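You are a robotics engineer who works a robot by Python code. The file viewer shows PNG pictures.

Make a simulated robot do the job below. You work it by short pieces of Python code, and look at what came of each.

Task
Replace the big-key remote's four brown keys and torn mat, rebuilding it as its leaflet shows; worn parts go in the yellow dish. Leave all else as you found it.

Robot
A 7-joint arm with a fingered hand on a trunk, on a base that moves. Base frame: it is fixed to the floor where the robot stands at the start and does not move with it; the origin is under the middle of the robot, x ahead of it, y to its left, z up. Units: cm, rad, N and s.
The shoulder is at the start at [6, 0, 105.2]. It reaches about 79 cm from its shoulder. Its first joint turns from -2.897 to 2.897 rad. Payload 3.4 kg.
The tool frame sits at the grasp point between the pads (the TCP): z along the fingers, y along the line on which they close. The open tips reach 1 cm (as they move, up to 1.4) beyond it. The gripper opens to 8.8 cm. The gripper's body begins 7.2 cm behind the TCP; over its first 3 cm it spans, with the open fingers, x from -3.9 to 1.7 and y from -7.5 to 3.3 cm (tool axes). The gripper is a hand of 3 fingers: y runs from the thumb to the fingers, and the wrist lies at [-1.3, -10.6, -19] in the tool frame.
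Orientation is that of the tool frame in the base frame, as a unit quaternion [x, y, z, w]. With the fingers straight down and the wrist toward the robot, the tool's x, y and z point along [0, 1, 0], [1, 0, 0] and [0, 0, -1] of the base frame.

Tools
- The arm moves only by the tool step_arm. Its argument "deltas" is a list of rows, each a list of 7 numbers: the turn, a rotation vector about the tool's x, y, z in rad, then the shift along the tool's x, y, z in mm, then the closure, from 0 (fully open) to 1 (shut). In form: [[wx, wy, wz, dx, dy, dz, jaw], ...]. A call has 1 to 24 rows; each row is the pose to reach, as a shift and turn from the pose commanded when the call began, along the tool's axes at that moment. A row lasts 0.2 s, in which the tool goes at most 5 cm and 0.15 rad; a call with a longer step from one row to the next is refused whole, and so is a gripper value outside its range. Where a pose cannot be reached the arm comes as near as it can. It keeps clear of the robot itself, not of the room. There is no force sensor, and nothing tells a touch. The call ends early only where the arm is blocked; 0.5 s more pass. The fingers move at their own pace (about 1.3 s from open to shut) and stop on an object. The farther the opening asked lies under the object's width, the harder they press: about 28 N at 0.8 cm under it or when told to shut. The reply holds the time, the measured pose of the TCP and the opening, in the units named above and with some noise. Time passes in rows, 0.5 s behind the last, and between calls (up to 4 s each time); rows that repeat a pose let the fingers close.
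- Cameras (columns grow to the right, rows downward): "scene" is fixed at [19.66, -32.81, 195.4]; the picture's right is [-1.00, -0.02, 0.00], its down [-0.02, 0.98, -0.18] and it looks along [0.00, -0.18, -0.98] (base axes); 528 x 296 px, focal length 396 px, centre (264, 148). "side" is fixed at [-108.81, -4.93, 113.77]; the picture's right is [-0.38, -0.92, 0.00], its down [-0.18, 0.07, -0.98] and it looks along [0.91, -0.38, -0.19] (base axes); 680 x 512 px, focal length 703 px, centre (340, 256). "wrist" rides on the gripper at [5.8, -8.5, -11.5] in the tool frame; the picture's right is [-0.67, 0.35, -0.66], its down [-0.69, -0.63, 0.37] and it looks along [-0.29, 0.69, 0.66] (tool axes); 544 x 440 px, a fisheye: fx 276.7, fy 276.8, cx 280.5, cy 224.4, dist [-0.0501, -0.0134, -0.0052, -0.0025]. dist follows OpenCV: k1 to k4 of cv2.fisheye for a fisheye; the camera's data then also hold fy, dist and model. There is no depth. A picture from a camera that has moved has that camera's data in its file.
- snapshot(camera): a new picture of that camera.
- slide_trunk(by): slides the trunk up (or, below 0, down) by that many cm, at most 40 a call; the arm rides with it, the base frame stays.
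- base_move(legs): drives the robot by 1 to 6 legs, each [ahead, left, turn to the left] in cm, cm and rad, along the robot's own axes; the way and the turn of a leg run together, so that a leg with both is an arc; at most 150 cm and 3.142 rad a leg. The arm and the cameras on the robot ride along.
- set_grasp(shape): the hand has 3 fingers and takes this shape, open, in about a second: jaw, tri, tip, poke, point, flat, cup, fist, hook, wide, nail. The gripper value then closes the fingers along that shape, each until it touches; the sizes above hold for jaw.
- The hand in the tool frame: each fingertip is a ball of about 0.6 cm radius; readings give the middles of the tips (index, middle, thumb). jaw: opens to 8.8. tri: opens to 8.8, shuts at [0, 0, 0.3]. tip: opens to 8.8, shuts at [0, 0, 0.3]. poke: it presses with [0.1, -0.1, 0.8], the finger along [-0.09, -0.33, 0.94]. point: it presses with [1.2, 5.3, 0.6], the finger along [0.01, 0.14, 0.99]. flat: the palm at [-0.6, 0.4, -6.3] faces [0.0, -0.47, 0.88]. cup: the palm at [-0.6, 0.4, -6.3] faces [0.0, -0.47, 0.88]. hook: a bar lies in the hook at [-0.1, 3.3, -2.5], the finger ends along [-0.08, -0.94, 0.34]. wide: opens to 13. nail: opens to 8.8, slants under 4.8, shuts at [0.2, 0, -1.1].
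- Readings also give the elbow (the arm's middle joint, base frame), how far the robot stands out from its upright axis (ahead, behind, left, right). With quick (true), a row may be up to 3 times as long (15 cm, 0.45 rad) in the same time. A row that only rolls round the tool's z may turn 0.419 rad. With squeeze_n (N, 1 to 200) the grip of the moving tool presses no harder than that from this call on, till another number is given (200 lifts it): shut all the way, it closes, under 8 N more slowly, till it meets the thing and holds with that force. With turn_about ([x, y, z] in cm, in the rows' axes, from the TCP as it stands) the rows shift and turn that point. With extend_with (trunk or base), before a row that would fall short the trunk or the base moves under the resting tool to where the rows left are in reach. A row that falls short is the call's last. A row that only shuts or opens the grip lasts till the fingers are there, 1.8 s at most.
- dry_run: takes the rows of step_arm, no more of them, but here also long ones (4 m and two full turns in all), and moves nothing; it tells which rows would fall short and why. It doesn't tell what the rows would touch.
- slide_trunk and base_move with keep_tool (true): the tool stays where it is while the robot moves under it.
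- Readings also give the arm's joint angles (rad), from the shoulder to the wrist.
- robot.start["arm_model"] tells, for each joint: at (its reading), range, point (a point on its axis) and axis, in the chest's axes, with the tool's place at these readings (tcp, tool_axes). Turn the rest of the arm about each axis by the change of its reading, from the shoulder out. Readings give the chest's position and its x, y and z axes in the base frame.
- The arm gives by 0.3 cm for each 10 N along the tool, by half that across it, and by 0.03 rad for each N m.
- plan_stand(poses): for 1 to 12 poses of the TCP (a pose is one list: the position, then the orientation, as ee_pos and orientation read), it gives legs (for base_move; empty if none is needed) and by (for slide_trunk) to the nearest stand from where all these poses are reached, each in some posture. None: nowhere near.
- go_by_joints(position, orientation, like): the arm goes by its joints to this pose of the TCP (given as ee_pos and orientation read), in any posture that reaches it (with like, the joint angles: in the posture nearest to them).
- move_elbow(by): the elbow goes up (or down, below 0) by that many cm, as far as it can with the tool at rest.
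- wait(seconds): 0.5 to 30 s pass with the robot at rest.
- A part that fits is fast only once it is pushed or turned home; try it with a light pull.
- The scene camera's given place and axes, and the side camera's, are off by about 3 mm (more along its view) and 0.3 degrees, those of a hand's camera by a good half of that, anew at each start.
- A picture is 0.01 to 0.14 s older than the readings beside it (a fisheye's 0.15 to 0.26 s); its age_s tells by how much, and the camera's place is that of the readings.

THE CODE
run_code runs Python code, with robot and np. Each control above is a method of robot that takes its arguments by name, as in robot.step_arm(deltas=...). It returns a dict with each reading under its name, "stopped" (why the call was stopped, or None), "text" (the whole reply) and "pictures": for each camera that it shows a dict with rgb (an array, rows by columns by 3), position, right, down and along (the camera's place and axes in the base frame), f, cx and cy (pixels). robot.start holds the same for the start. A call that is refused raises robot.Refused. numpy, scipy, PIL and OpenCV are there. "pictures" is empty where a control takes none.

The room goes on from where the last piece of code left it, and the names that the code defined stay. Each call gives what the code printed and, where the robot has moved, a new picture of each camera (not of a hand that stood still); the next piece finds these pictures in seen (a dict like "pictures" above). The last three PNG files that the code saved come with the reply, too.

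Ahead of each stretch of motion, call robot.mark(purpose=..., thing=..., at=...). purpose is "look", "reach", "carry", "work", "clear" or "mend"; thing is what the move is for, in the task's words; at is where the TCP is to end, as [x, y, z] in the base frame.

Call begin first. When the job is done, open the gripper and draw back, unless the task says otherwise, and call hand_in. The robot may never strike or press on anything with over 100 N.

Request:
begin()

```text
The code runs in /workdir/runs/start0.
time_s: 0.0
ee_pos: [2.96, -34.01, 104.83]
orientation: [0.708, 0.706, 0.001, 0.001]
width: 8.77
shape: jaw
fingertips: [[0.5, 4.87, 0.18], [-0.88, 5.03, 0.28], [-0.03, -4.97, 0.08]]
joint angles: [1.826, 0.148, -0.12, 1.745, 0.613, 1.529, -2.061]
elbow: [3.93, -6.94, 130.49]
trunk travel left (down, up): [-52.5, 6.5]
robot x, y, heading: [-0.23, -0.13, 0.002]
stands out: [27.6, 27.2, 27.5, 40.0]
chest position: [0.04, 0.07, 105.26]
chest axes: [[1.0, 0.0, 0.0011], [0.0, 1.0, 0.0], [-0.0011, 0.0, 1.0]]
at 0 s; pictures: scene, wrist, side
```

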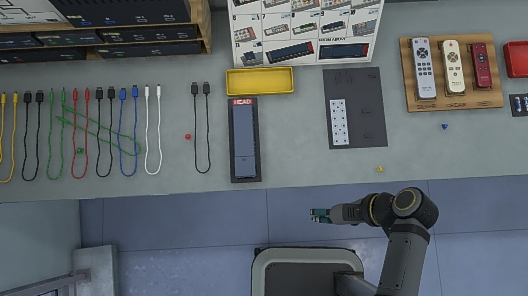

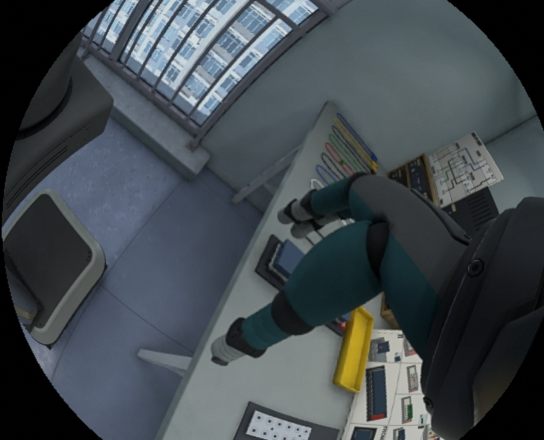

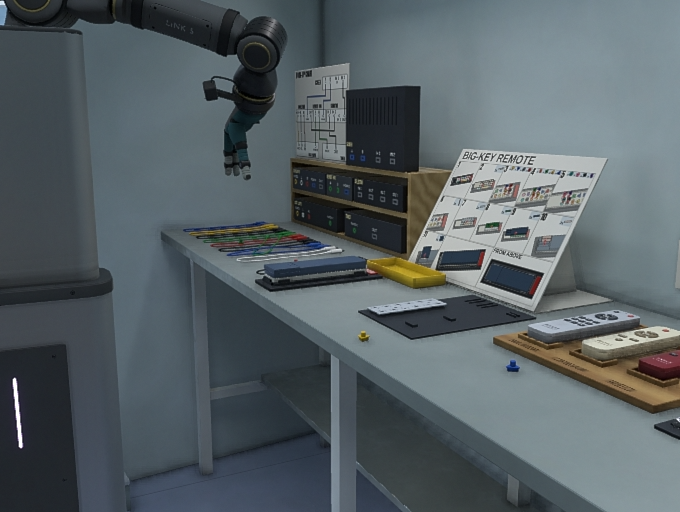

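```python
from PIL import Image
import cv2, os
print(robot.start.keys())
for k,v in robot.start.items():
    if k not in('pictures',): print(k, v)
for k,p in robot.start['pictures'].items():
    print(k,{a:(b if a!='rgb' else b.shape) for a,b in p.items()})
def crop(p,box,s,name):
    im=Image.fromarray(p['rgb'] if isinstance(p,dict) else p).crop(box)
    im=im.resize((int(im.width*s),int(im.height*s)),Image.LANCZOS); im.save(name); return im
P=robot.start['pictures']
crop(P['side'],(400,130,640,330),5,'a.png')
crop(P['scene'],(170,0,528,200),4,'b.png')
crop(P['side'],(240,230,680,450),3,'c.png')
```

```text
dict_keys(['stopped', 'text', 'time_s', 'ee_pos', 'orientation', 'width', 'shape', 'fingertips', 'joint angles', 'elbow', 'trunk travel left (down, up)', 'robot x, y, heading', 'stands out', 'chest position', 'chest axes', 'pictures', 'arm_model'])
stopped None
text time_s: 0.0
ee_pos: [2.96, -34.01, 104.83]
orientation: [0.708, 0.706, 0.001, 0.001]
width: 8.77
shape: jaw
fingertips: [[0.5, 4.87, 0.18], [-0.88, 5.03, 0.28], [-0.03, -4.97, 0.08]]
joint angles: [1.826, 0.148, -0.12, 1.745, 0.613, 1.529, -2.061]
elbow: [3.93, -6.94, 130.49]
trunk travel left (down, up): [-52.5, 6.5]
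robot x, y, heading: [-0.23, -0.13, 0.002]
stands out: [27.6, 27.2, 27.5, 40.0]
chest position: [0.04, 0.07, 105.26]
chest axes: [[1.0, 0.0, 0.0011], [0.0, 1.0, 0.0], [-0.0011, 0.0, 1.0]]
time_s 0.0
ee_pos [2.96, -34.01, 104.83]
orientation [0.708, 0.706, 0.001, 0.001]
width 8.77
shape jaw
fingertips [[0.5, 4.87, 0.18], [-0.88, 5.03, 0.28], [-0.03, -4.97, 0.08]]
joint angles [1.826, 0.148, -0.12, 1.745, 0.613, 1.529, -2.061]
elbow [3.93, -6.94, 130.49]
trunk travel left (down, up) [-52.5, 6.5]
robot x, y, heading [-0.23, -0.13, 0.002]
stands out [27.6, 27.2, 27.5, 40.0]
chest position [0.04, 0.07, 105.26]
chest axes [[1.0, 0.0, 0.0011], [0.0, 1.0, 0.0], [-0.0011, 0.0, 1.0]]
arm_model {'at': [1.82614, 0.14818, -0.11973, 1.74568, 0.61226, 1.52961, -2.06176], 'range': [[-2.86234, 2.86234], [-1.46608, 2.05949], [-2.56563, 2.56563], [0.03491, 2.56563], [-2.86234, 2.86234], [-2.00713, 2.00713], [-3.00197, 3.00197]], 'point': [[6.1, 0.0, -15.32], [6.12, 0.0, 0.03], [5.83, -1.11, 7.76], [3.93, -6.87, 25.28], [0.09, -16.66, 25.39], [-7.35, -35.27, 18.72], [-3.14, -35.27, 13.12]], 'axis': [[-0.0011, 0.0, -1.0], [0.9676, -0.2526, -0.0011], [-0.0362, -0.1428, 0.9891], [0.9308, -0.3651, -0.0187], [-0.352, -0.8811, -0.316], [0.7048, -0.4716, 0.5299], [0.6009, -0.0001, -0.7993]], 'slides': [False, False, False, False, False, False, False], 'tcp': [3.22, -34.0, -0.28], 'tool_axes': [[0.0002, 1.0, 0.0], [1.0, -0.0002, -0.0011], [-0.0011, 0.0, -1.0]]}
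scene {'position': array([ 19.66, -32.81, 195.4 ]), 'right': array([-0.9999, -0.0165,  0.    ]), 'down': array([-0.0162,  0.9831, -0.1822]), 'along': array([ 0.003 , -0.1822, -0.9833]), 'f': 396.4, 'cx': 264.0, 'cy': 148.0, 'age_s': 0.099, 'rgb': (296, 528, 3)}
wrist {'position': array([ -5.52, -28.17, 116.51]), 'right': array([ 0.3476, -0.6702,  0.6558]), 'down': array([-0.628 , -0.6857, -0.368 ]), 'along': array([ 0.6963, -0.284 , -0.6592]), 'f': 276.7, 'cx': 280.5, 'cy': 224.4, 'fy': 276.8, 'dist': array([-0.0501, -0.0134, -0.0052, -0.0025]), 'model': 'fisheye', 'age_s': 0.193, 'rgb': (440, 544, 3)}
side {'position': array([-108.81,   -4.93,  113.77]), 'right': array([-0.3845, -0.9231,  0.    ]), 'down': array([-0.178 ,  0.0741, -0.9812]), 'along': array([ 0.9058, -0.3773, -0.1928]), 'f': 703.4, 'cx': 340.0, 'cy': 256.0, 'age_s': 0.123, 'rgb': (512, 680, 3)}
at 0 s; pictures: a.png, b.png, c.png
```

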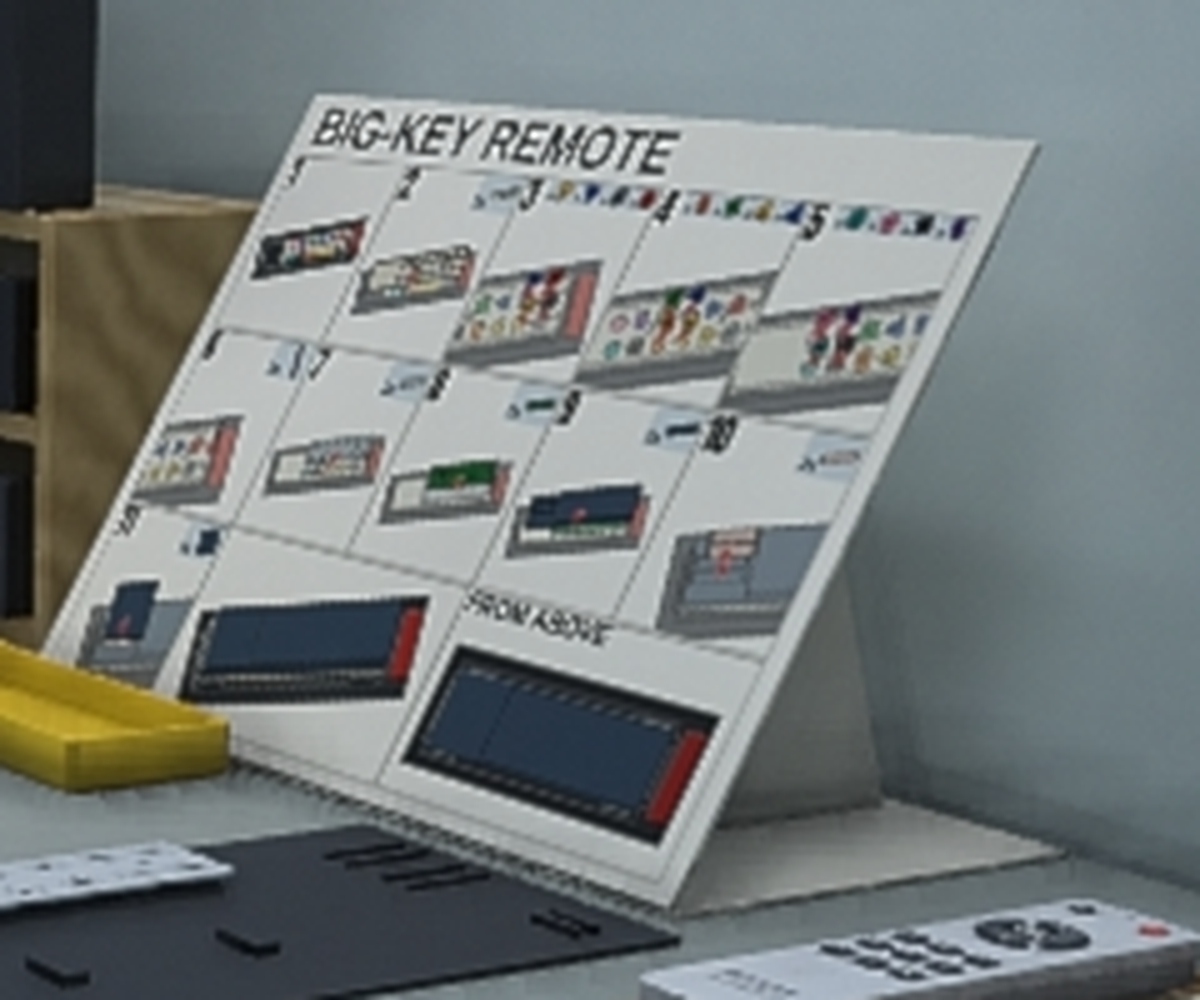

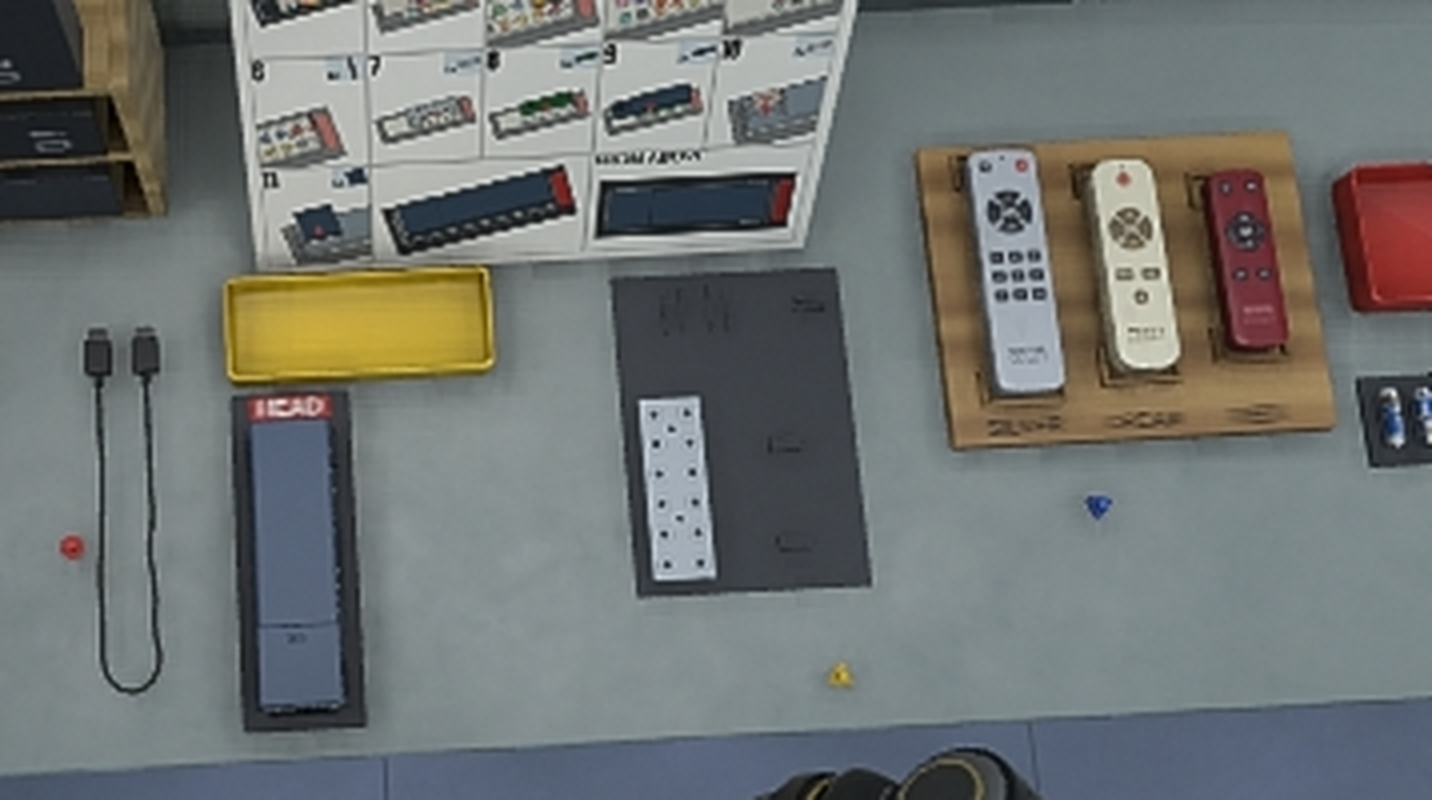

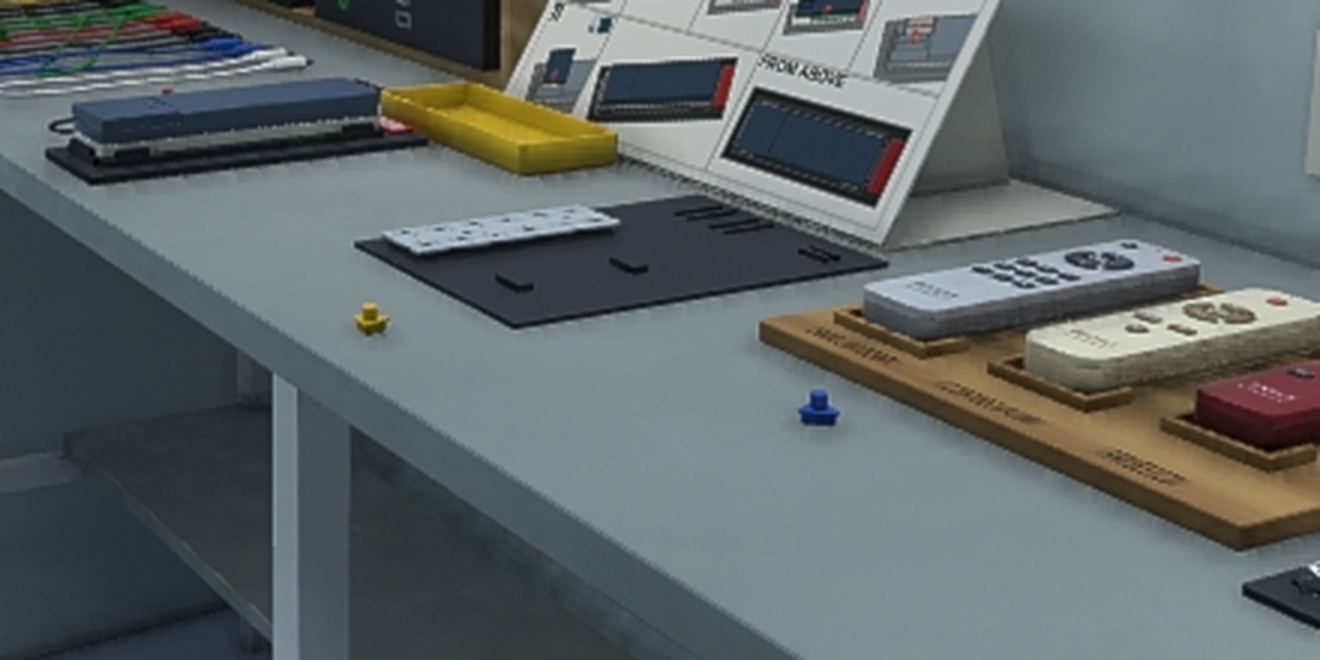

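```python
from scipy.spatial.transform import Rotation as Rot
np.set_printoptions(precision=3,suppress=True,linewidth=160)
def ray(p,u,v):
    if p.get('model')=='fisheye':
        x=(u-p['cx'])/p['f']; y=(v-p['cy'])/p['fy']; td=np.hypot(x,y); k=p['dist']; t=td
        for _ in range(20):
            t=t-(t*(1+k[0]*t**2+k[1]*t**4+k[2]*t**6+k[3]*t**8)-td)/(1+3*k[0]*t**2+5*k[1]*t**4+7*k[2]*t**6+9*k[3]*t**8)
        s=np.sin(t)/max(td,1e-9); d=p['right']*x*s+p['down']*y*s+p['along']*np.cos(t)
    else:
        d=p['right']*(u-p['cx'])/p['f']+p['down']*(v-p['cy'])/p['f']+p['along']
    return np.array(p['position'],float), d/np.linalg.norm(d)
def proj(p,X):
    X=np.asarray(X,float)-p['position']
    x=X@p['right']; y=X@p['down']; z=X@p['along']
    if p.get('model')=='fisheye':
        r=np.hypot(x,y); t=np.arctan2(r,z); k=p['dist']; td=t*(1+k[0]*t**2+k[1]*t**4+k[2]*t**6+k[3]*t**8)
        s=td/np.maximum(r,1e-9)
        return np.stack([p['cx']+p['f']*x*s,p['cy']+p['fy']*y*s],-1)
    return np.stack([p['cx']+p['f']*x/z,p['cy']+p['f']*y/z],-1)
def onz(p,u,v,z):
    o,d=ray(p,u,v); return o+d*(z-o[2])/d[2]
def tri(*obs):
    A=np.zeros((3,3));b=np.zeros(3);L=[]
    for p,u,v in obs:
        o,d=ray(p,u,v); M=np.eye(3)-np.outer(d,d); A+=M;b+=M@o;L.append((M,o))
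    X=np.linalg.solve(A,b); return X,np.array([np.linalg.norm(M@(X-o)) for M,o in L])
def avg(cam,n=8):
    ps=[robot.snapshot(camera=cam)['pictures'][cam] for _ in range(n)]
    p=dict(ps[-1]); p['rgbf']=np.mean([q['rgb'].astype(float) for q in ps],0); p['rgb']=p['rgbf'].round().astype(np.uint8)
    for k in('position','right','down','along'): p[k]=np.mean([q[k] for q in ps],0)
    return p
S0=avg('scene',10); D0=avg('side',10)
print('yellow',tri((S0,380,169),(D0,363.5,336.5)))
print('blue',tri((S0,444.5,126.5),(D0,513,367)))
print('mat corner',tri((S0,170+871/4,585/4),(D0,240+515/3,230+325/3)))
print('mat corner',tri((S0,170+836/4,268/4),(D0,240+886/3,230+263/3)))
print('mat corner',tri((S0,170+638/4,596/4),(D0,240+355/3,230+243/3)))
print('cradle',tri((S0,170+366/4,725/4),(D0,240+92/3,230+180/3)))
crop(S0,(170,0,528,200),4,'b.png')
crop(S0,(0,60,270,200),5,'a.png')
crop(D0,(240,240,460,310),6,'c.png')
```

```text
yellow (array([-13.919, -48.403,  80.593]), array([0.01, 0.01]))
blue (array([-33.732, -61.619,  80.419]), array([0.112, 0.112]))
mat corner (array([-16.595, -55.325,  80.221]), array([0.046, 0.046]))
mat corner (array([-14.892, -80.046,  80.327]), array([0.06, 0.06]))
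mat corner (array([  0.696, -54.105,  80.308]), array([0.052, 0.052]))
cradle (array([ 20.602, -44.169,  80.526]), array([0.106, 0.106]))
at 0 s; pictures: b.png, a.png, c.png
```

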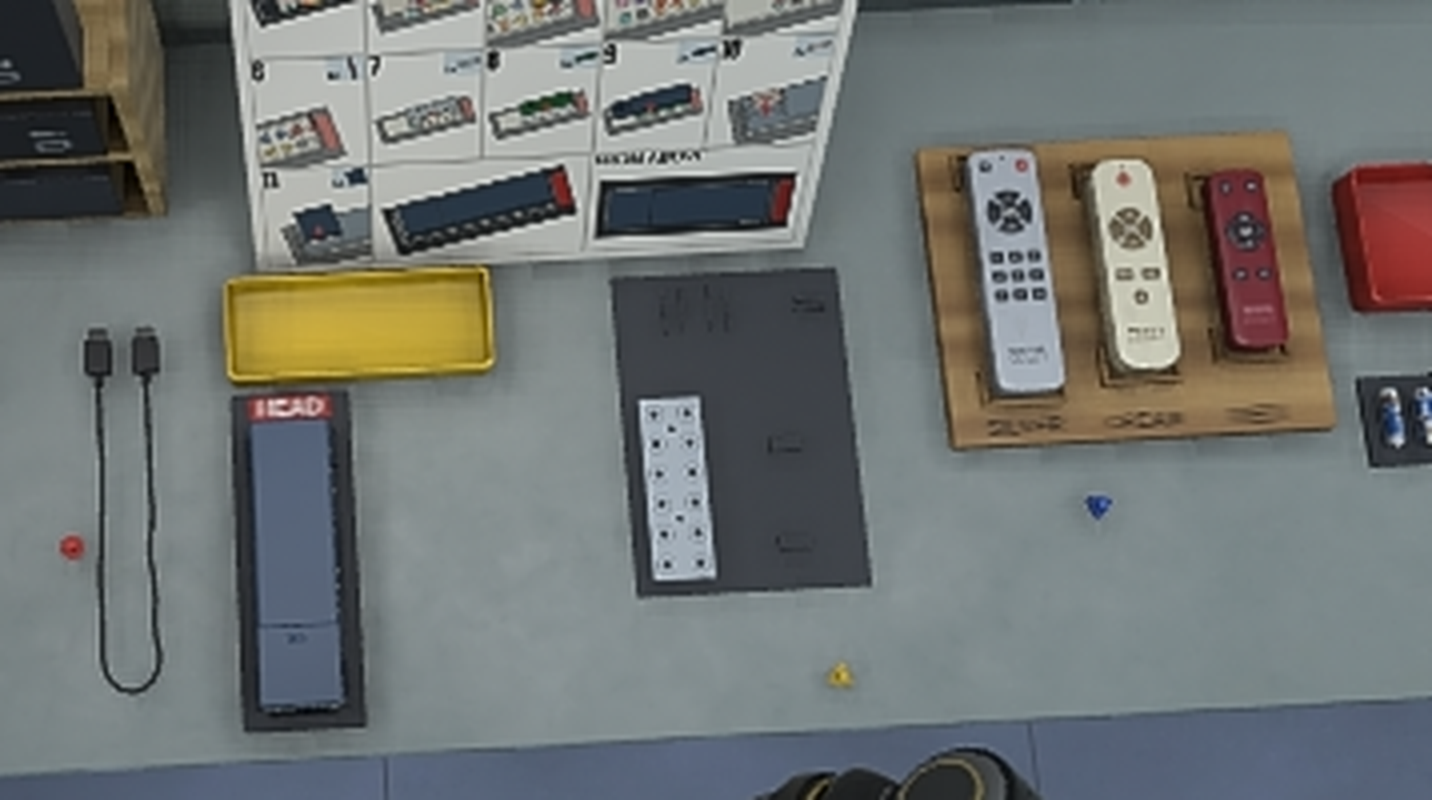

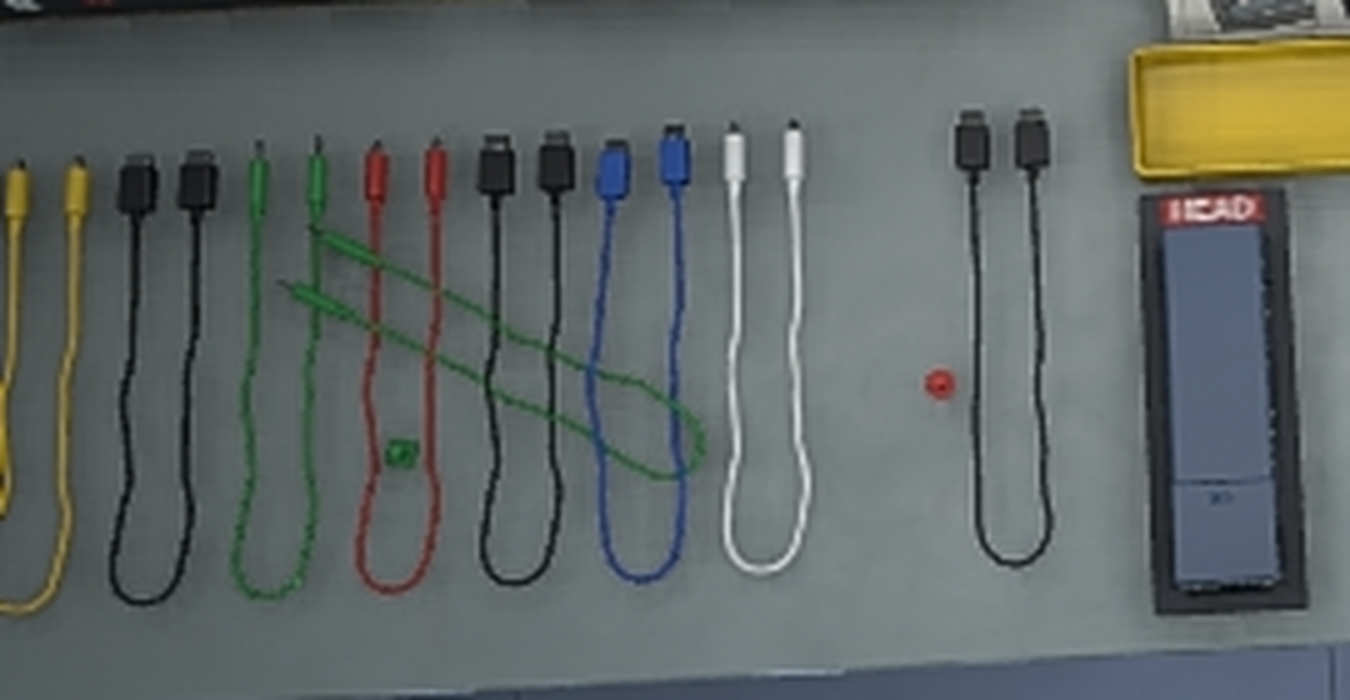

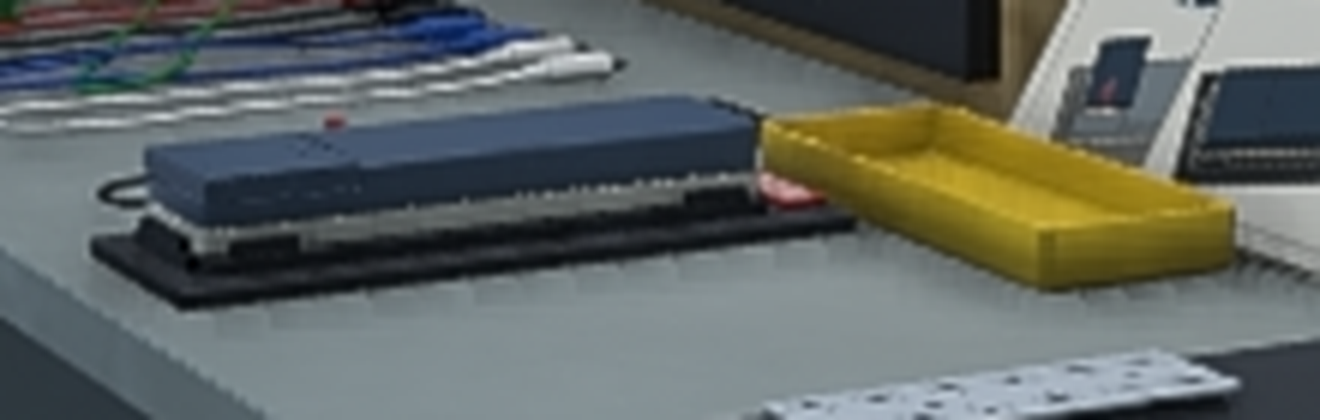

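```python
def sb(u,v): return (170+u/4-0.375, v/4-0.375)
def sa(u,v): return (u/5-0.4, 60+v/5-0.4)
for n,uv,z in [('cradle',sb(231,395),80.5),('cradle',sb(349,390),80.5),('cradle',sb(366,725),80.5),('cradle',sb(245,731),80.5),
  ('remote',sb(250,422),83),('remote',sb(330,419),83),('remote',sb(344,706),83),('remote',sb(260,709),83),('seam',sb(300,623),83),
  ('dish',sb(223,279),82),('dish',sb(490,266),82),('dish',sb(496,371),82),('dish',sb(228,385),82),
  ('newmat',sb(638,399),80.8),('newmat',sb(699,396),80.8),('newmat',sb(716,578),80.8),('newmat',sb(653,581),80.8),
  ('tray',sb(611,279),80.2),('tray',sb(836,268),80.2),('tray',sb(871,585),80.2),('tray',sb(638,596),80.2),
  ('rail',sb(785,443),80.5),('rail',sb(793,543),80.5),('cell',sb(672,310),80.5),('cell',sb(716,308),80.5),('lens',sb(808,303),80.5),
  ('red',sa(940,384),80.6),('green',sa(401,454),80.6),('yel',sb(840,676),80.6),('blue',sb(1098,506),80.6),
  ('leafL',sb(258,268),80),('leafR',sb(805,246),80),('edge',sb(0,775),80),('edge',sb(1430,698),80)]:
    print(n,onz(S0,*uv,z))
print('remote top corner',tri((S0,*sb(344,706)),(D0,240+208/6-.4,240+182/6-.4)),tri((S0,*sb(330,419)),(D0,240+757/6-.4,240+118/6-.4)),tri((S0,*sb(260,709)),(D0,240+146/6-.4,240+147/6-.4)))
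print('leaflet BR',tri((S0,*sb(805,246)),(D0,400+673/5-.4,130+915/5-.4)))
print('leaflet mid-right',tri((S0,*sb(829,139)),(D0,400+768/5-.4,130+660/5-.4)))
print('leaflet 6/1 left',tri((S0,*sb(250,60)),(D0,400+207/5-.4,130+330/5-.4)))
o,d=ray(D0,343,400); 
for y in(-44,-46,-48): print('leg',o+d*(y-o[1])/d[1])
o,d=ray(D0,203,400); 
for y in(-42,-44,-46): print('leg2',o+d*(y-o[1])/d[1])
AM=robot.start['arm_model']
def fk(q,full=False):
    R=np.eye(3);t=np.zeros(3);pts=[];axs=[]
    for i in range(7):
        a=np.array(AM['axis'][i]);a=a/np.linalg.norm(a);p=np.array(AM['point'][i])
        pts.append(R@p+t);axs.append(R@a)
        Ri=Rot.from_rotvec(a*(q[i]-AM['at'][i])).as_matrix()
        t=R@(p-Ri@p)+t;R=R@Ri
    T=R@np.array(AM['tcp'])+t; A=R@np.array(AM['tool_axes']).T
    return (T,A,np.array(pts),np.array(axs)) if full else (T,A)
print(fk(np.zeros(7),True))
```

```text
cradle [ 31.313 -69.146  80.5  ]
cradle [ 22.419 -69.686  80.5  ]
cradle [ 20.685 -44.381  80.5  ]
cradle [ 29.453 -43.801  80.5  ]
remote [ 29.593 -66.312  83.   ]
remote [ 23.713 -66.638  83.   ]
remote [ 22.252 -45.458  83.   ]
remote [ 28.222 -45.145  83.   ]
seam [ 25.535 -51.39   83.   ]
dish [ 32.069 -77.778  82.   ]
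dish [ 11.914 -79.148  82.   ]
dish [ 11.436 -70.864  82.   ]
dish [ 31.41  -69.444  82.   ]
newmat [  0.664 -69.244  80.8  ]
newmat [ -3.928 -69.554  80.8  ]
newmat [ -4.895 -55.617  80.8  ]
newmat [ -0.253 -55.315  80.8  ]
tray [  2.506 -78.983  80.2  ]
tray [-14.783 -80.16   80.2  ]
tray [-16.474 -55.397  80.2  ]
tray [  0.768 -54.286  80.2  ]
rail [-10.366 -66.085  80.5  ]
rail [-10.726 -58.415  80.5  ]
cell [ -2.072 -76.444  80.5  ]
cell [ -5.429 -76.659  80.5  ]
lens [-12.456 -77.177  80.5  ]
red [ 42.69  -57.202  80.6  ]
green [ 74.184 -52.47   80.6  ]
yel [-13.816 -48.52   80.6  ]
blue [-33.475 -61.585  80.6  ]
leafL [ 29.625 -79.508  80.   ]
leafR [-12.517 -81.998  80.   ]
edge [ 47.15  -40.365  80.   ]
edge [-57.07  -47.693  80.   ]
remote top corner (array([ 22.221, -45.35 ,  84.128]), array([0.02, 0.02])) (array([ 23.693, -66.119,  84.433]), array([0.089, 0.089])) (array([ 28.132, -45.007,  84.204]), array([0.005, 0.005]))
leaflet BR (array([-12.398, -81.816,  80.41 ]), array([0.008, 0.008]))
leaflet mid-right (array([-11.8  , -86.046,  89.163]), array([0.249, 0.249]))
leaflet 6/1 left (array([ 29.268, -87.465,  96.533]), array([0.204, 0.204]))
leg [-16.199 -44.     71.754]
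leg [-11.458 -46.     69.603]
leg [ -6.718 -48.     67.452]
leg2 [ 83.157 -42.     33.736]
leg2 [ 93.514 -44.     29.418]
leg2 [103.872 -46.     25.1  ]
(array([ 9.159,  1.271, 78.665]), array([[-0.   , -0.798,  0.603],
       [ 1.   , -0.   ,  0.   ],
       [-0.   ,  0.603,  0.798]]), array([[  6.1  ,   0.   , -15.32 ],
       [  6.116,   0.003,   0.03 ],
       [  6.12 ,  -0.005,   7.845],
       [  9.569,   0.002,  26.061],
       [  6.152,   0.001,  36.007],
       [  6.167,  -0.001,  57.13 ],
       [  6.175,  -0.001,  64.136]]), array([[-0.001,  0.   , -1.   ],
       [ 0.   ,  1.   , -0.   ],
       [ 0.001, -0.   ,  1.   ],
       [ 0.   ,  1.   , -0.   ],
       [ 0.001,  0.   ,  1.   ],
       [-0.   ,  1.   , -0.   ],
       [ 0.001,  0.   ,  1.   ]]))
at 0 s; pictures: none, as the robot has not moved
```

```python
W0=avg('wrist',6)
crop(W0,(0,150,272,440),4,'a.png')
crop(D0,(0,200,460,512),3,'b.png')
print('leg foot',onz(W0,139,352,0),onz(W0,141,359,0))
def Rdown(yaw_deg):
    a=np.radians(yaw_deg); y=np.array([np.cos(a),np.sin(a),0]); z=np.array([0,0,-1.]); return np.stack([np.cross(y,z),y,z],1)
def pose(p,R): return list(map(float,p))+list(map(float,Rot.from_matrix(R).as_quat()))
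for yaw in (4,184):
    ps=[pose(p,Rdown(yaw)) for p in [(25.2,-48,83),(26.5,-63,82),(-2.1,-62.4,81),(-10.5,-62,81),(-2,-76.5,81),(-5.4,-76.7,81)]]
    r=robot.plan_stand(poses=ps); print(yaw,r['text'] if isinstance(r,dict) else r)
for i in range(6):
    r=robot.snapshot(camera='scene'); print({k:v for k,v in r.items() if k not in('pictures','text')})
```

```text
leg foot [  4.76  -50.841   0.   ] [  2.653 -53.107   0.   ]
4 legs: [[-22.5, -37.5, 0.0], [0.0, 0.0, -0.524]]
by: -20.0
184 legs: [[7.5, -22.5, 0.0], [0.0, 0.0, -0.524]]
by: 0.0
{'stopped': None, 'taken': ''}
{'stopped': None, 'taken': ''}
{'stopped': None, 'taken': ''}
{'stopped': None, 'taken': ''}
{'stopped': None, 'taken': ''}
{'stopped': None, 'taken': ''}
at 0 s; pictures: scene, wrist, side, a.png, b.png
```

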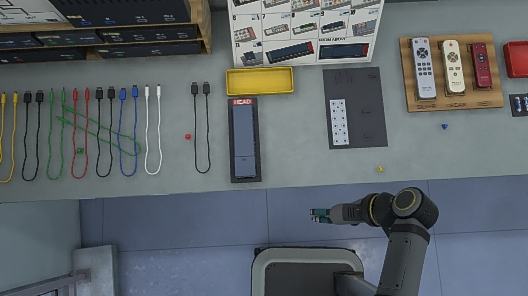

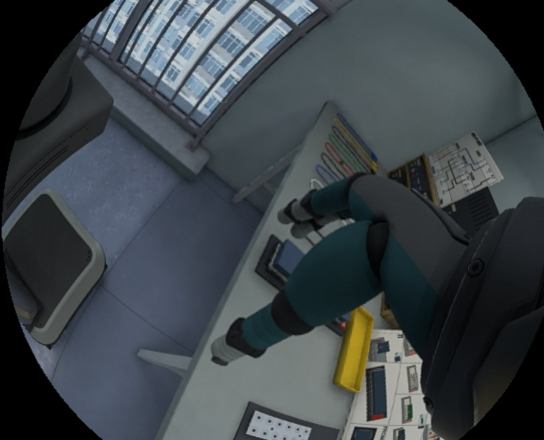

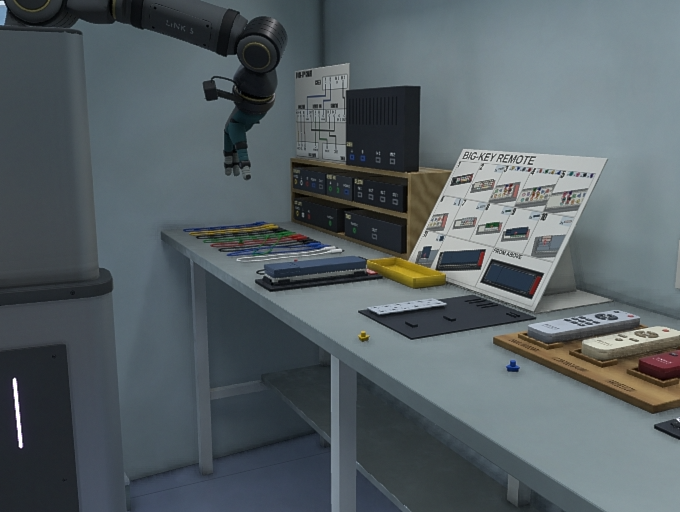

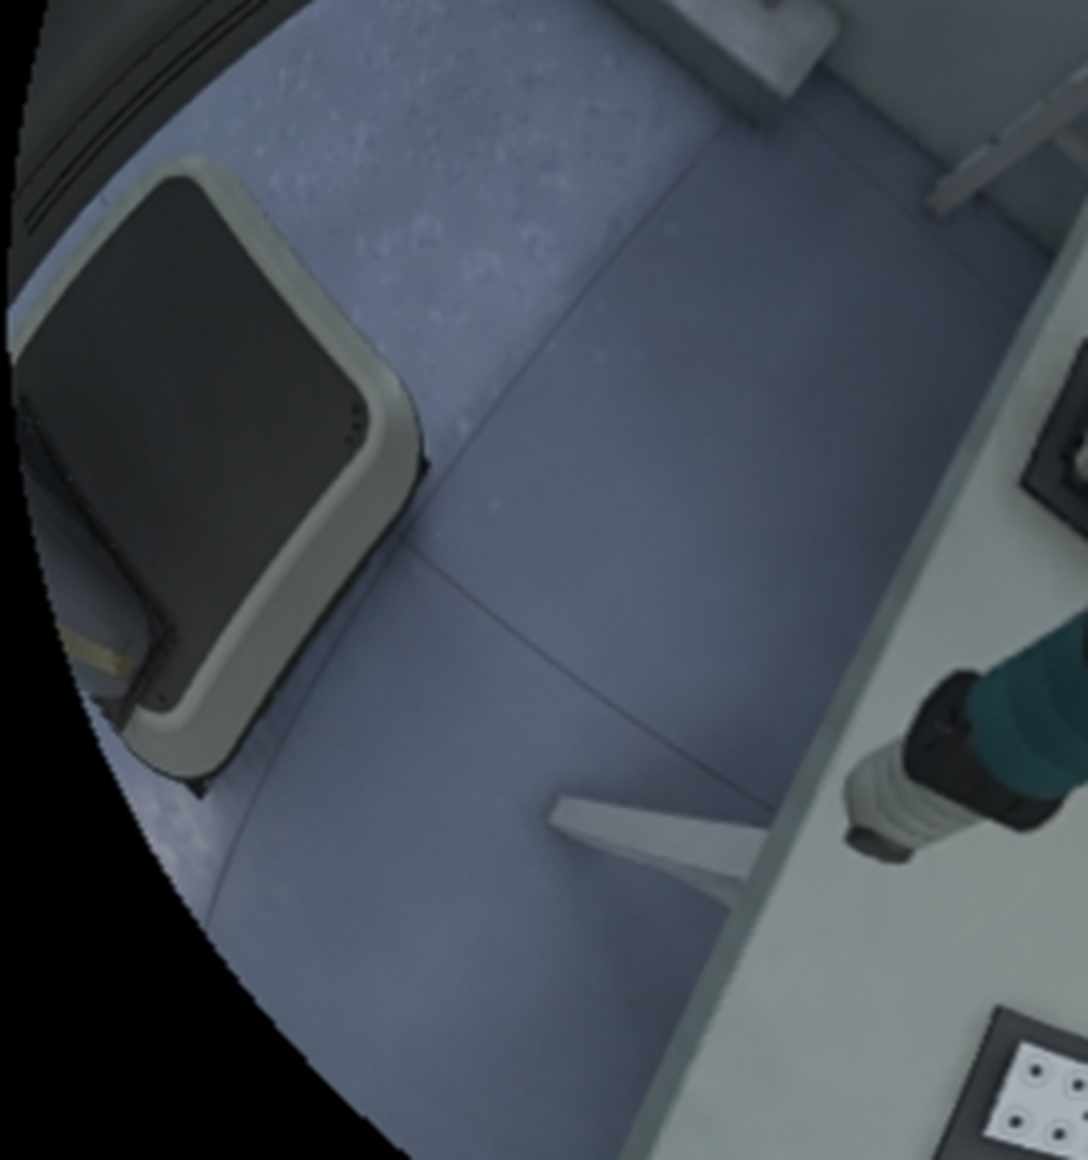

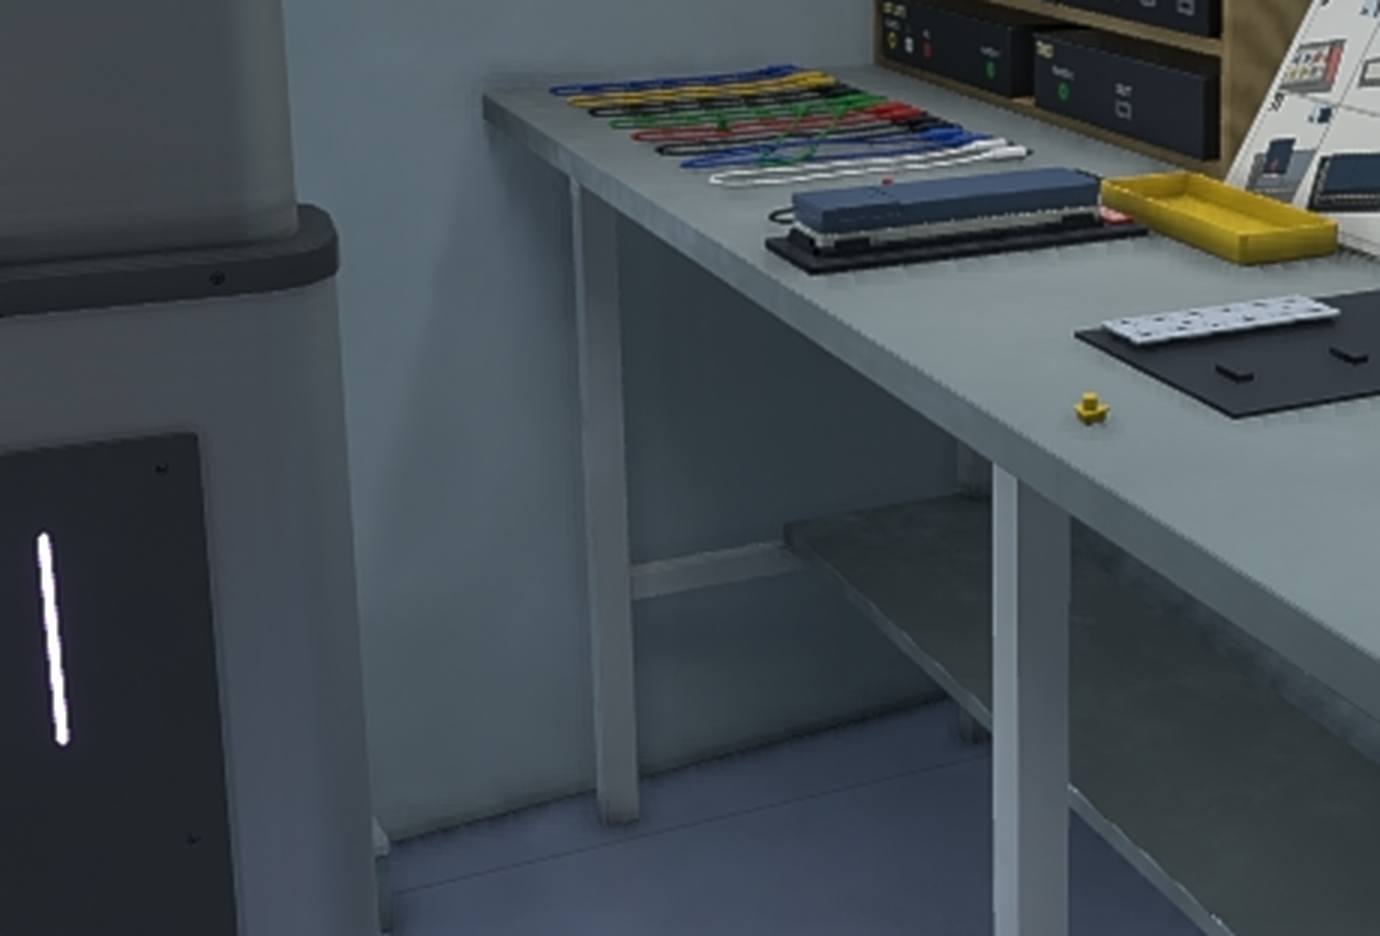

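```python
# hand mask from the start picture
mask=np.zeros((440,544),np.uint8)
cv2.fillPoly(mask,[np.array([(277,212),(305,192),(355,172),(400,180),(470,235),(500,208),(544,195),(544,440),(430,440),(420,375),(385,292),(330,325),(285,338),(250,360),(212,366),(212,343),(240,316),(272,300),(310,252),(322,228),(292,236)])],1)
valid=(cv2.GaussianBlur(W0['rgb'].max(2),(5,5),0)>6).astype(np.uint8)
yy,xx=np.mgrid[:440,:544]; valid=(np.hypot(xx-280.5,yy-224.4)<272).astype(np.uint8)
free=valid*(1-mask); free[:3]=0; free[-3:]=0
dfree=cv2.distanceTransform(free,cv2.DIST_L2,3)
R0=Rot.from_quat(robot.start['orientation']).as_matrix(); p0=np.array(robot.start['ee_pos']); w=P['wrist']
CAMP=R0.T@(w['position']-p0); CAMR=R0.T@np.stack([w['right'],w['down'],w['along']],1)
print(CAMP,CAMR.T)
def camat(p,R):
    c={k:W0[k] for k in('f','fy','cx','cy','dist','model')}; c['position']=np.array(p)+R@CAMP; M=R@CAMR
    c['right'],c['down'],c['along']=M[:,0],M[:,1],M[:,2]; return c
BR=np.array([-12.4,-81.8,80.4]); BL=np.array([29.6,-79.2,80.4]); ex=(BR-BL)/np.linalg.norm(BR-BL)
up=np.array([29.27,-87.47,96.53])-BL; up-=ex*(up@ex); up/=np.linalg.norm(up); nrm=np.cross(ex,up); print(ex,up,nrm)
def onplane(p,u,v,X0,n):
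    o,d=ray(p,u,v); return o+d*((X0-o)@n)/(d@n)
for uv in[(315,96),(1040,141),(522,180),(978,215),(570,380)]:
    X=onplane(D0,400+uv[0]/5,130+uv[1]/5,BL,nrm); print(X,(X-BL)@ex,(X-BL)@up)
G=np.array([BL+a*ex+b*up for a in np.linspace(1.5,41,14) for b in np.linspace(9,26.5,8)]+[BL+a*ex+b*up for a in (1.5,5,9) for b in (2,5)])
K=np.array([BL+a*ex+b*up for a in (21,29,37) for b in (21,)])
res=[]
for yaw in (-86,-100,-115,-130):
  for tilt in (-10,0,10,20):
    R=Rdown(yaw)@Rot.from_rotvec([np.radians(tilt),0,0]).as_matrix()
    for x in range(-14,16,3):
      for y in range(-82,-58,3):
        for z in range(88,104,3):
            p=np.array([x,y,z],float)
            if ((p+R@[0,6.2,0])-BL)@nrm<5: continue
            c=camat(p,R); uv=proj(c,G).round().astype(int)
            ok=(uv[:,0]>=0)&(uv[:,0]<544)&(uv[:,1]>=0)&(uv[:,1]<440)
            vis=np.zeros(len(G)); vis[ok]=dfree[uv[ok,1],uv[ok,0]]>3
            d=K-c['position']; r=np.linalg.norm(d,axis=1); s=np.sqrt(np.abs(d@nrm)/r)/r*277
            res.append((vis.mean(),s.min(),yaw,tilt,x,y,z))
res=np.array(res)
for th in(1,0.97,0.9,0.8):
    a=res[res[:,0]>=th]; print(th); print(a[np.argsort(-a[:,1])[:4]])
```

```text
[  5.816  -8.463 -11.704] [[-0.669  0.351 -0.655]
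 [-0.687 -0.627  0.366]
 [-0.282  0.695  0.661]]
[-0.998 -0.062  0.   ] [ 0.028 -0.454  0.891] [-0.055  0.889  0.455]
[ 29.34  -92.706 106.776] 1.094124944558247 29.61392721739357
[-12.896 -95.37  106.874] 43.414144626614736 29.72332119289134
[ 12.83  -92.316 104.016] 17.54848689778678 26.514697693024328
[-11.683 -93.961 104.266] 42.11569260206046 26.795186975216446
[  4.675 -89.135  96.809] 25.49147760268159 18.423269704076628
1
[]
0.97
[[   0.975    5.483 -115.     -10.       7.     -61.     103.   ]
 [   0.975    5.16  -130.     -10.      13.     -67.     103.   ]
 [   0.983    5.044 -130.     -10.      13.     -64.     103.   ]
 [   0.975    4.91  -130.     -10.      13.     -61.     103.   ]]
0.9
[[  0.924   9.021 -86.    -10.     -5.    -76.    103.   ]
 [  0.924   8.324 -86.    -10.     -5.    -73.    103.   ]
 [  0.932   8.09  -86.    -10.     -8.    -73.    103.   ]
 [  0.907   7.706 -86.    -10.     -5.    -70.    103.   ]]
0.8
[[  0.831   9.943 -86.      0.     -5.    -79.    103.   ]
 [  0.831   9.803 -86.    -10.     -5.    -79.    103.   ]
 [  0.805   9.433 -86.     10.     -5.    -76.    103.   ]
 [  0.814   9.422 -86.      0.     -2.    -79.    103.   ]]
at 0 s; pictures: none, as the robot has not moved
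```

```python
from scipy.spatial.transform import Slerp
from scipy.interpolate import PchipInterpolator
class St: pass
st=St(); st.p=None; st.R=None; st.jaw=0.0; st.log=[]
def meas(r): return np.array(r['ee_pos'],float), Rot.from_quat(r['orientation']).as_matrix()
def sync(r): st.p,st.R=meas(r); st.last=r
def yawof(R): return np.degrees(np.arctan2(R[1,1],R[0,1]))
def show(r):
    p,R=meas(r); st.last=r
    e=Rot.from_matrix(st.R.T@R).as_rotvec() if st.R is not None else 0
    print('t',r['time_s'],'p',p,'err',p-st.p,'rerr',e,'yaw %.1f'%yawof(R),'w',r['width'],'stop',r['stopped'],'q',r['joint angles'],'chest',r['chest position'])
    st.log.append((st.p.copy(),st.R.copy(),p,R,np.array(r['joint angles']),np.array(r['chest position']),np.array(r['chest axes'])))
def rows_of(poses,jaws):
    out=[]
    for (p,R),j in zip(poses,jaws):
        out.append(list(map(float,Rot.from_matrix(st.R.T@R).as_rotvec()))+list(map(float,10*st.R.T@(np.array(p)-st.p)))+[float(np.clip(j,0,1))])
    return out
def path(wps,v=4.0,w=0.12,nmin=2,smooth=1.5,n=None):
    """poses along a rounded, eased path through waypoints (p,R or None)"""
    Ps=[st.p];Rs=[st.R]
    for p,R in wps: Ps.append(np.array(p,float)); Rs.append(Rs[-1] if R is None else R)
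    seg=[max(np.linalg.norm(Ps[i+1]-Ps[i])/v,Rot.from_matrix(Rs[i].T@Rs[i+1]).magnitude()/w,1e-3) for i in range(len(wps))]
    s=np.r_[0,np.cumsum(seg)]; L=s[-1]
    N=n or int(max(nmin,np.ceil(L+min(L,2.0))))
    f=PchipInterpolator(s,np.array(Ps)) if len(wps)>1 else None
    sl=Slerp(s,Rot.from_matrix(np.array(Rs)))
    while True:
        t=np.linspace(0,1,401); a=min(0.5,2.0/N); vel=np.clip(np.minimum(t,1-t)/a,0,1)+0.15; c=np.r_[0,np.cumsum((vel[1:]+vel[:-1])/2)]; c/=c[-1]
        u=np.clip(np.interp(np.arange(1,N+1)/N,t,c)*L,0,L)
        pp=f(u) if f else np.array([Ps[0]+(Ps[1]-Ps[0])*x/L for x in u]); RR=sl(u).as_matrix()
        dp=np.linalg.norm(np.diff(np.vstack([st.p,pp]),axis=0),axis=1).max()
        dr=max(Rot.from_matrix(A.T@B).magnitude() for A,B in zip([st.R]+list(RR[:-1]),RR))
        if dp<4.9 and dr<0.147: break
        N+=1
    return list(zip(pp,RR))
def run(poses,jaws=None,**kw):
    if jaws is None: jaws=[st.jaw]*len(poses)
    if np.isscalar(jaws): jaws=[jaws]*len(poses)
    for i in range(0,len(poses),24):
        ps=poses[i:i+24]; js=jaws[i:i+24]
        r=robot.step_arm(deltas=rows_of(ps,js),**kw)
        st.p,st.R=np.array(ps[-1][0],float),ps[-1][1]; st.jaw=js[-1]
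        show(r)
        if r['stopped']: print(r['text']); raise RuntimeError('stopped')
    return r
def go(wps,jaw=None,v=4.0,w=0.12,nmin=2,n=None,**kw):
    return run(path(wps,v,w,nmin,n=n),jaw,**kw)
def dry(wps,**kw):
    ps=path(wps,**kw)
    if len(ps)>24: ps=[ps[i] for i in np.linspace(0,len(ps)-1,24).round().astype(int)]
    r=robot.dry_run(deltas=rows_of(ps,[st.jaw]*len(ps))); print(len(ps),r['text']); return r
def mark(purpose,thing,at): robot.mark(purpose=purpose,thing=thing,at=[float(x) for x in at])
th=np.radians(-86); V=np.array([[np.sin(th)/th,-(1-np.cos(th))/th],[(1-np.cos(th))/th,np.sin(th)/th]])
v=np.linalg.solve(V,[16.5,-10]); print(v)
mark('look','leaflet',[-5,-76,102])
r=robot.base_move(legs=[[float(v[0]),float(v[1]),float(th)],[7.3,0,0]])
print(r['text']); sync(r)
```

```text
[20.784  4.335]
time_s: 5.0
ee_pos: [-17.33, -21.6, 104.94]
orientation: [1.0, 0.02, 0.0, 0.001]
width: 8.78
shape: jaw
fingertips: [[0.5, 4.87, 0.18], [-0.88, 5.03, 0.28], [-0.03, -4.97, 0.08]]
joint angles: [1.827, 0.148, -0.12, 1.745, 0.613, 1.529, -2.063]
elbow: [9.92, -21.15, 130.31]
trunk travel left (down, up): [-52.5, 6.5]
robot x, y, heading: [16.6, -17.21, -1.527]
stands out: [28.0, 27.1, 27.7, 40.0]
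chest position: [16.47, -17.15, 105.23]
chest axes: [[0.0403, -0.9992, 0.0009], [0.9992, 0.0403, 0.0], [-0.0001, 0.0009, 1.0]]
at 5 s; pictures: scene, wrist, side
```

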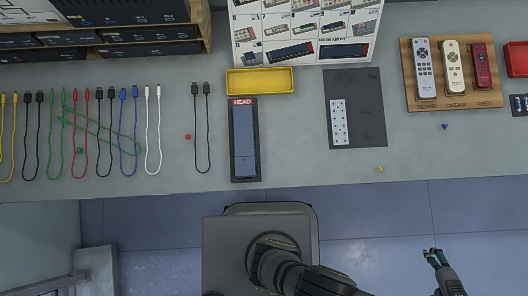

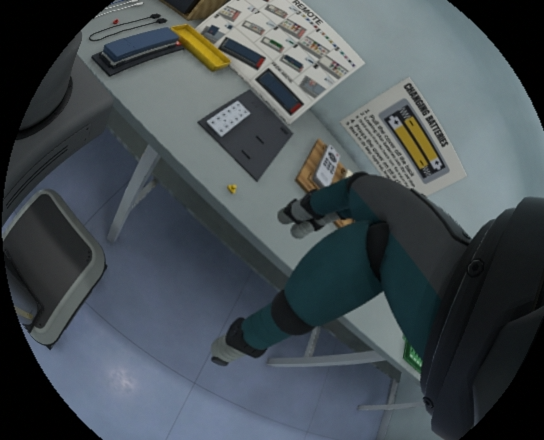

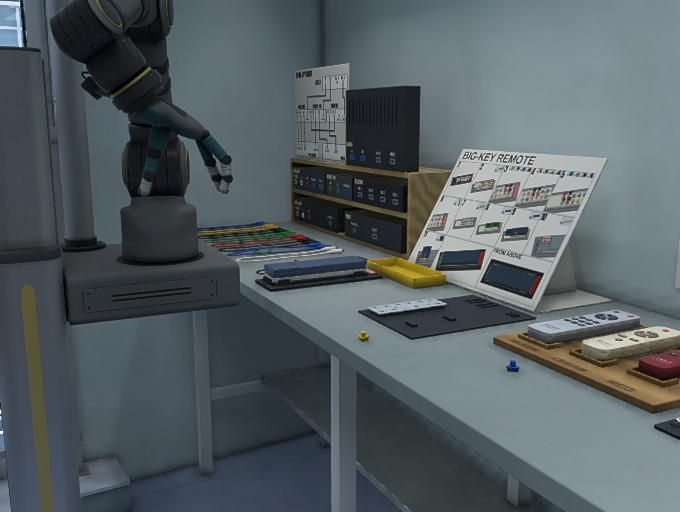

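```python
Rl=Rdown(-88)@Rot.from_rotvec([np.radians(-5),0,0]).as_matrix(); pl=np.array([-5,-76,101.])
dry([((-14,-50,104),Rdown(-88)),(pl,Rl)])
YAW=183.7
dry([((-14,-50,104),Rdown(-88)),(pl,Rl),((15,-62,96),Rdown(-140)),((25.3,-48.3,90),Rdown(YAW)),((25.3,-48.3,83),None),((25.3,-48.3,90),None),((-3,-76.5,86),None),((-3,-76.5,81),None)])
img=W0['rgb'].copy(); c=camat(pl,Rl)
for a in np.linspace(1.2,42.2,6):
    uv=proj(c,[BL+a*ex+b*up for b in np.linspace(1,26.6,20)]); cv2.polylines(img,[uv.round().astype(np.int32)],False,(255,0,0),1)
for b in (1,9.5,18.2,26.6):
    uv=proj(c,[BL+a*ex+b*up for a in np.linspace(1.2,42.2,20)]); cv2.polylines(img,[uv.round().astype(np.int32)],False,(255,0,0),1)
crop(img,(0,0,544,440),1.5,'a.png')
```

```text
17 every row is in reach
fingertips at the last pose, as now bent (base frame): [[-4.4, -80.9, 101.1], [-5.8, -81.1, 101.0], [-5.2, -71.1, 100.3]]
24 every row is in reach
fingertips at the last pose, as now bent (base frame): [[-7.9, -77.3, 80.7], [-8.1, -75.9, 80.6], [1.9, -76.2, 80.8]]
at 5 s; pictures: scene, wrist, side, a.png
```

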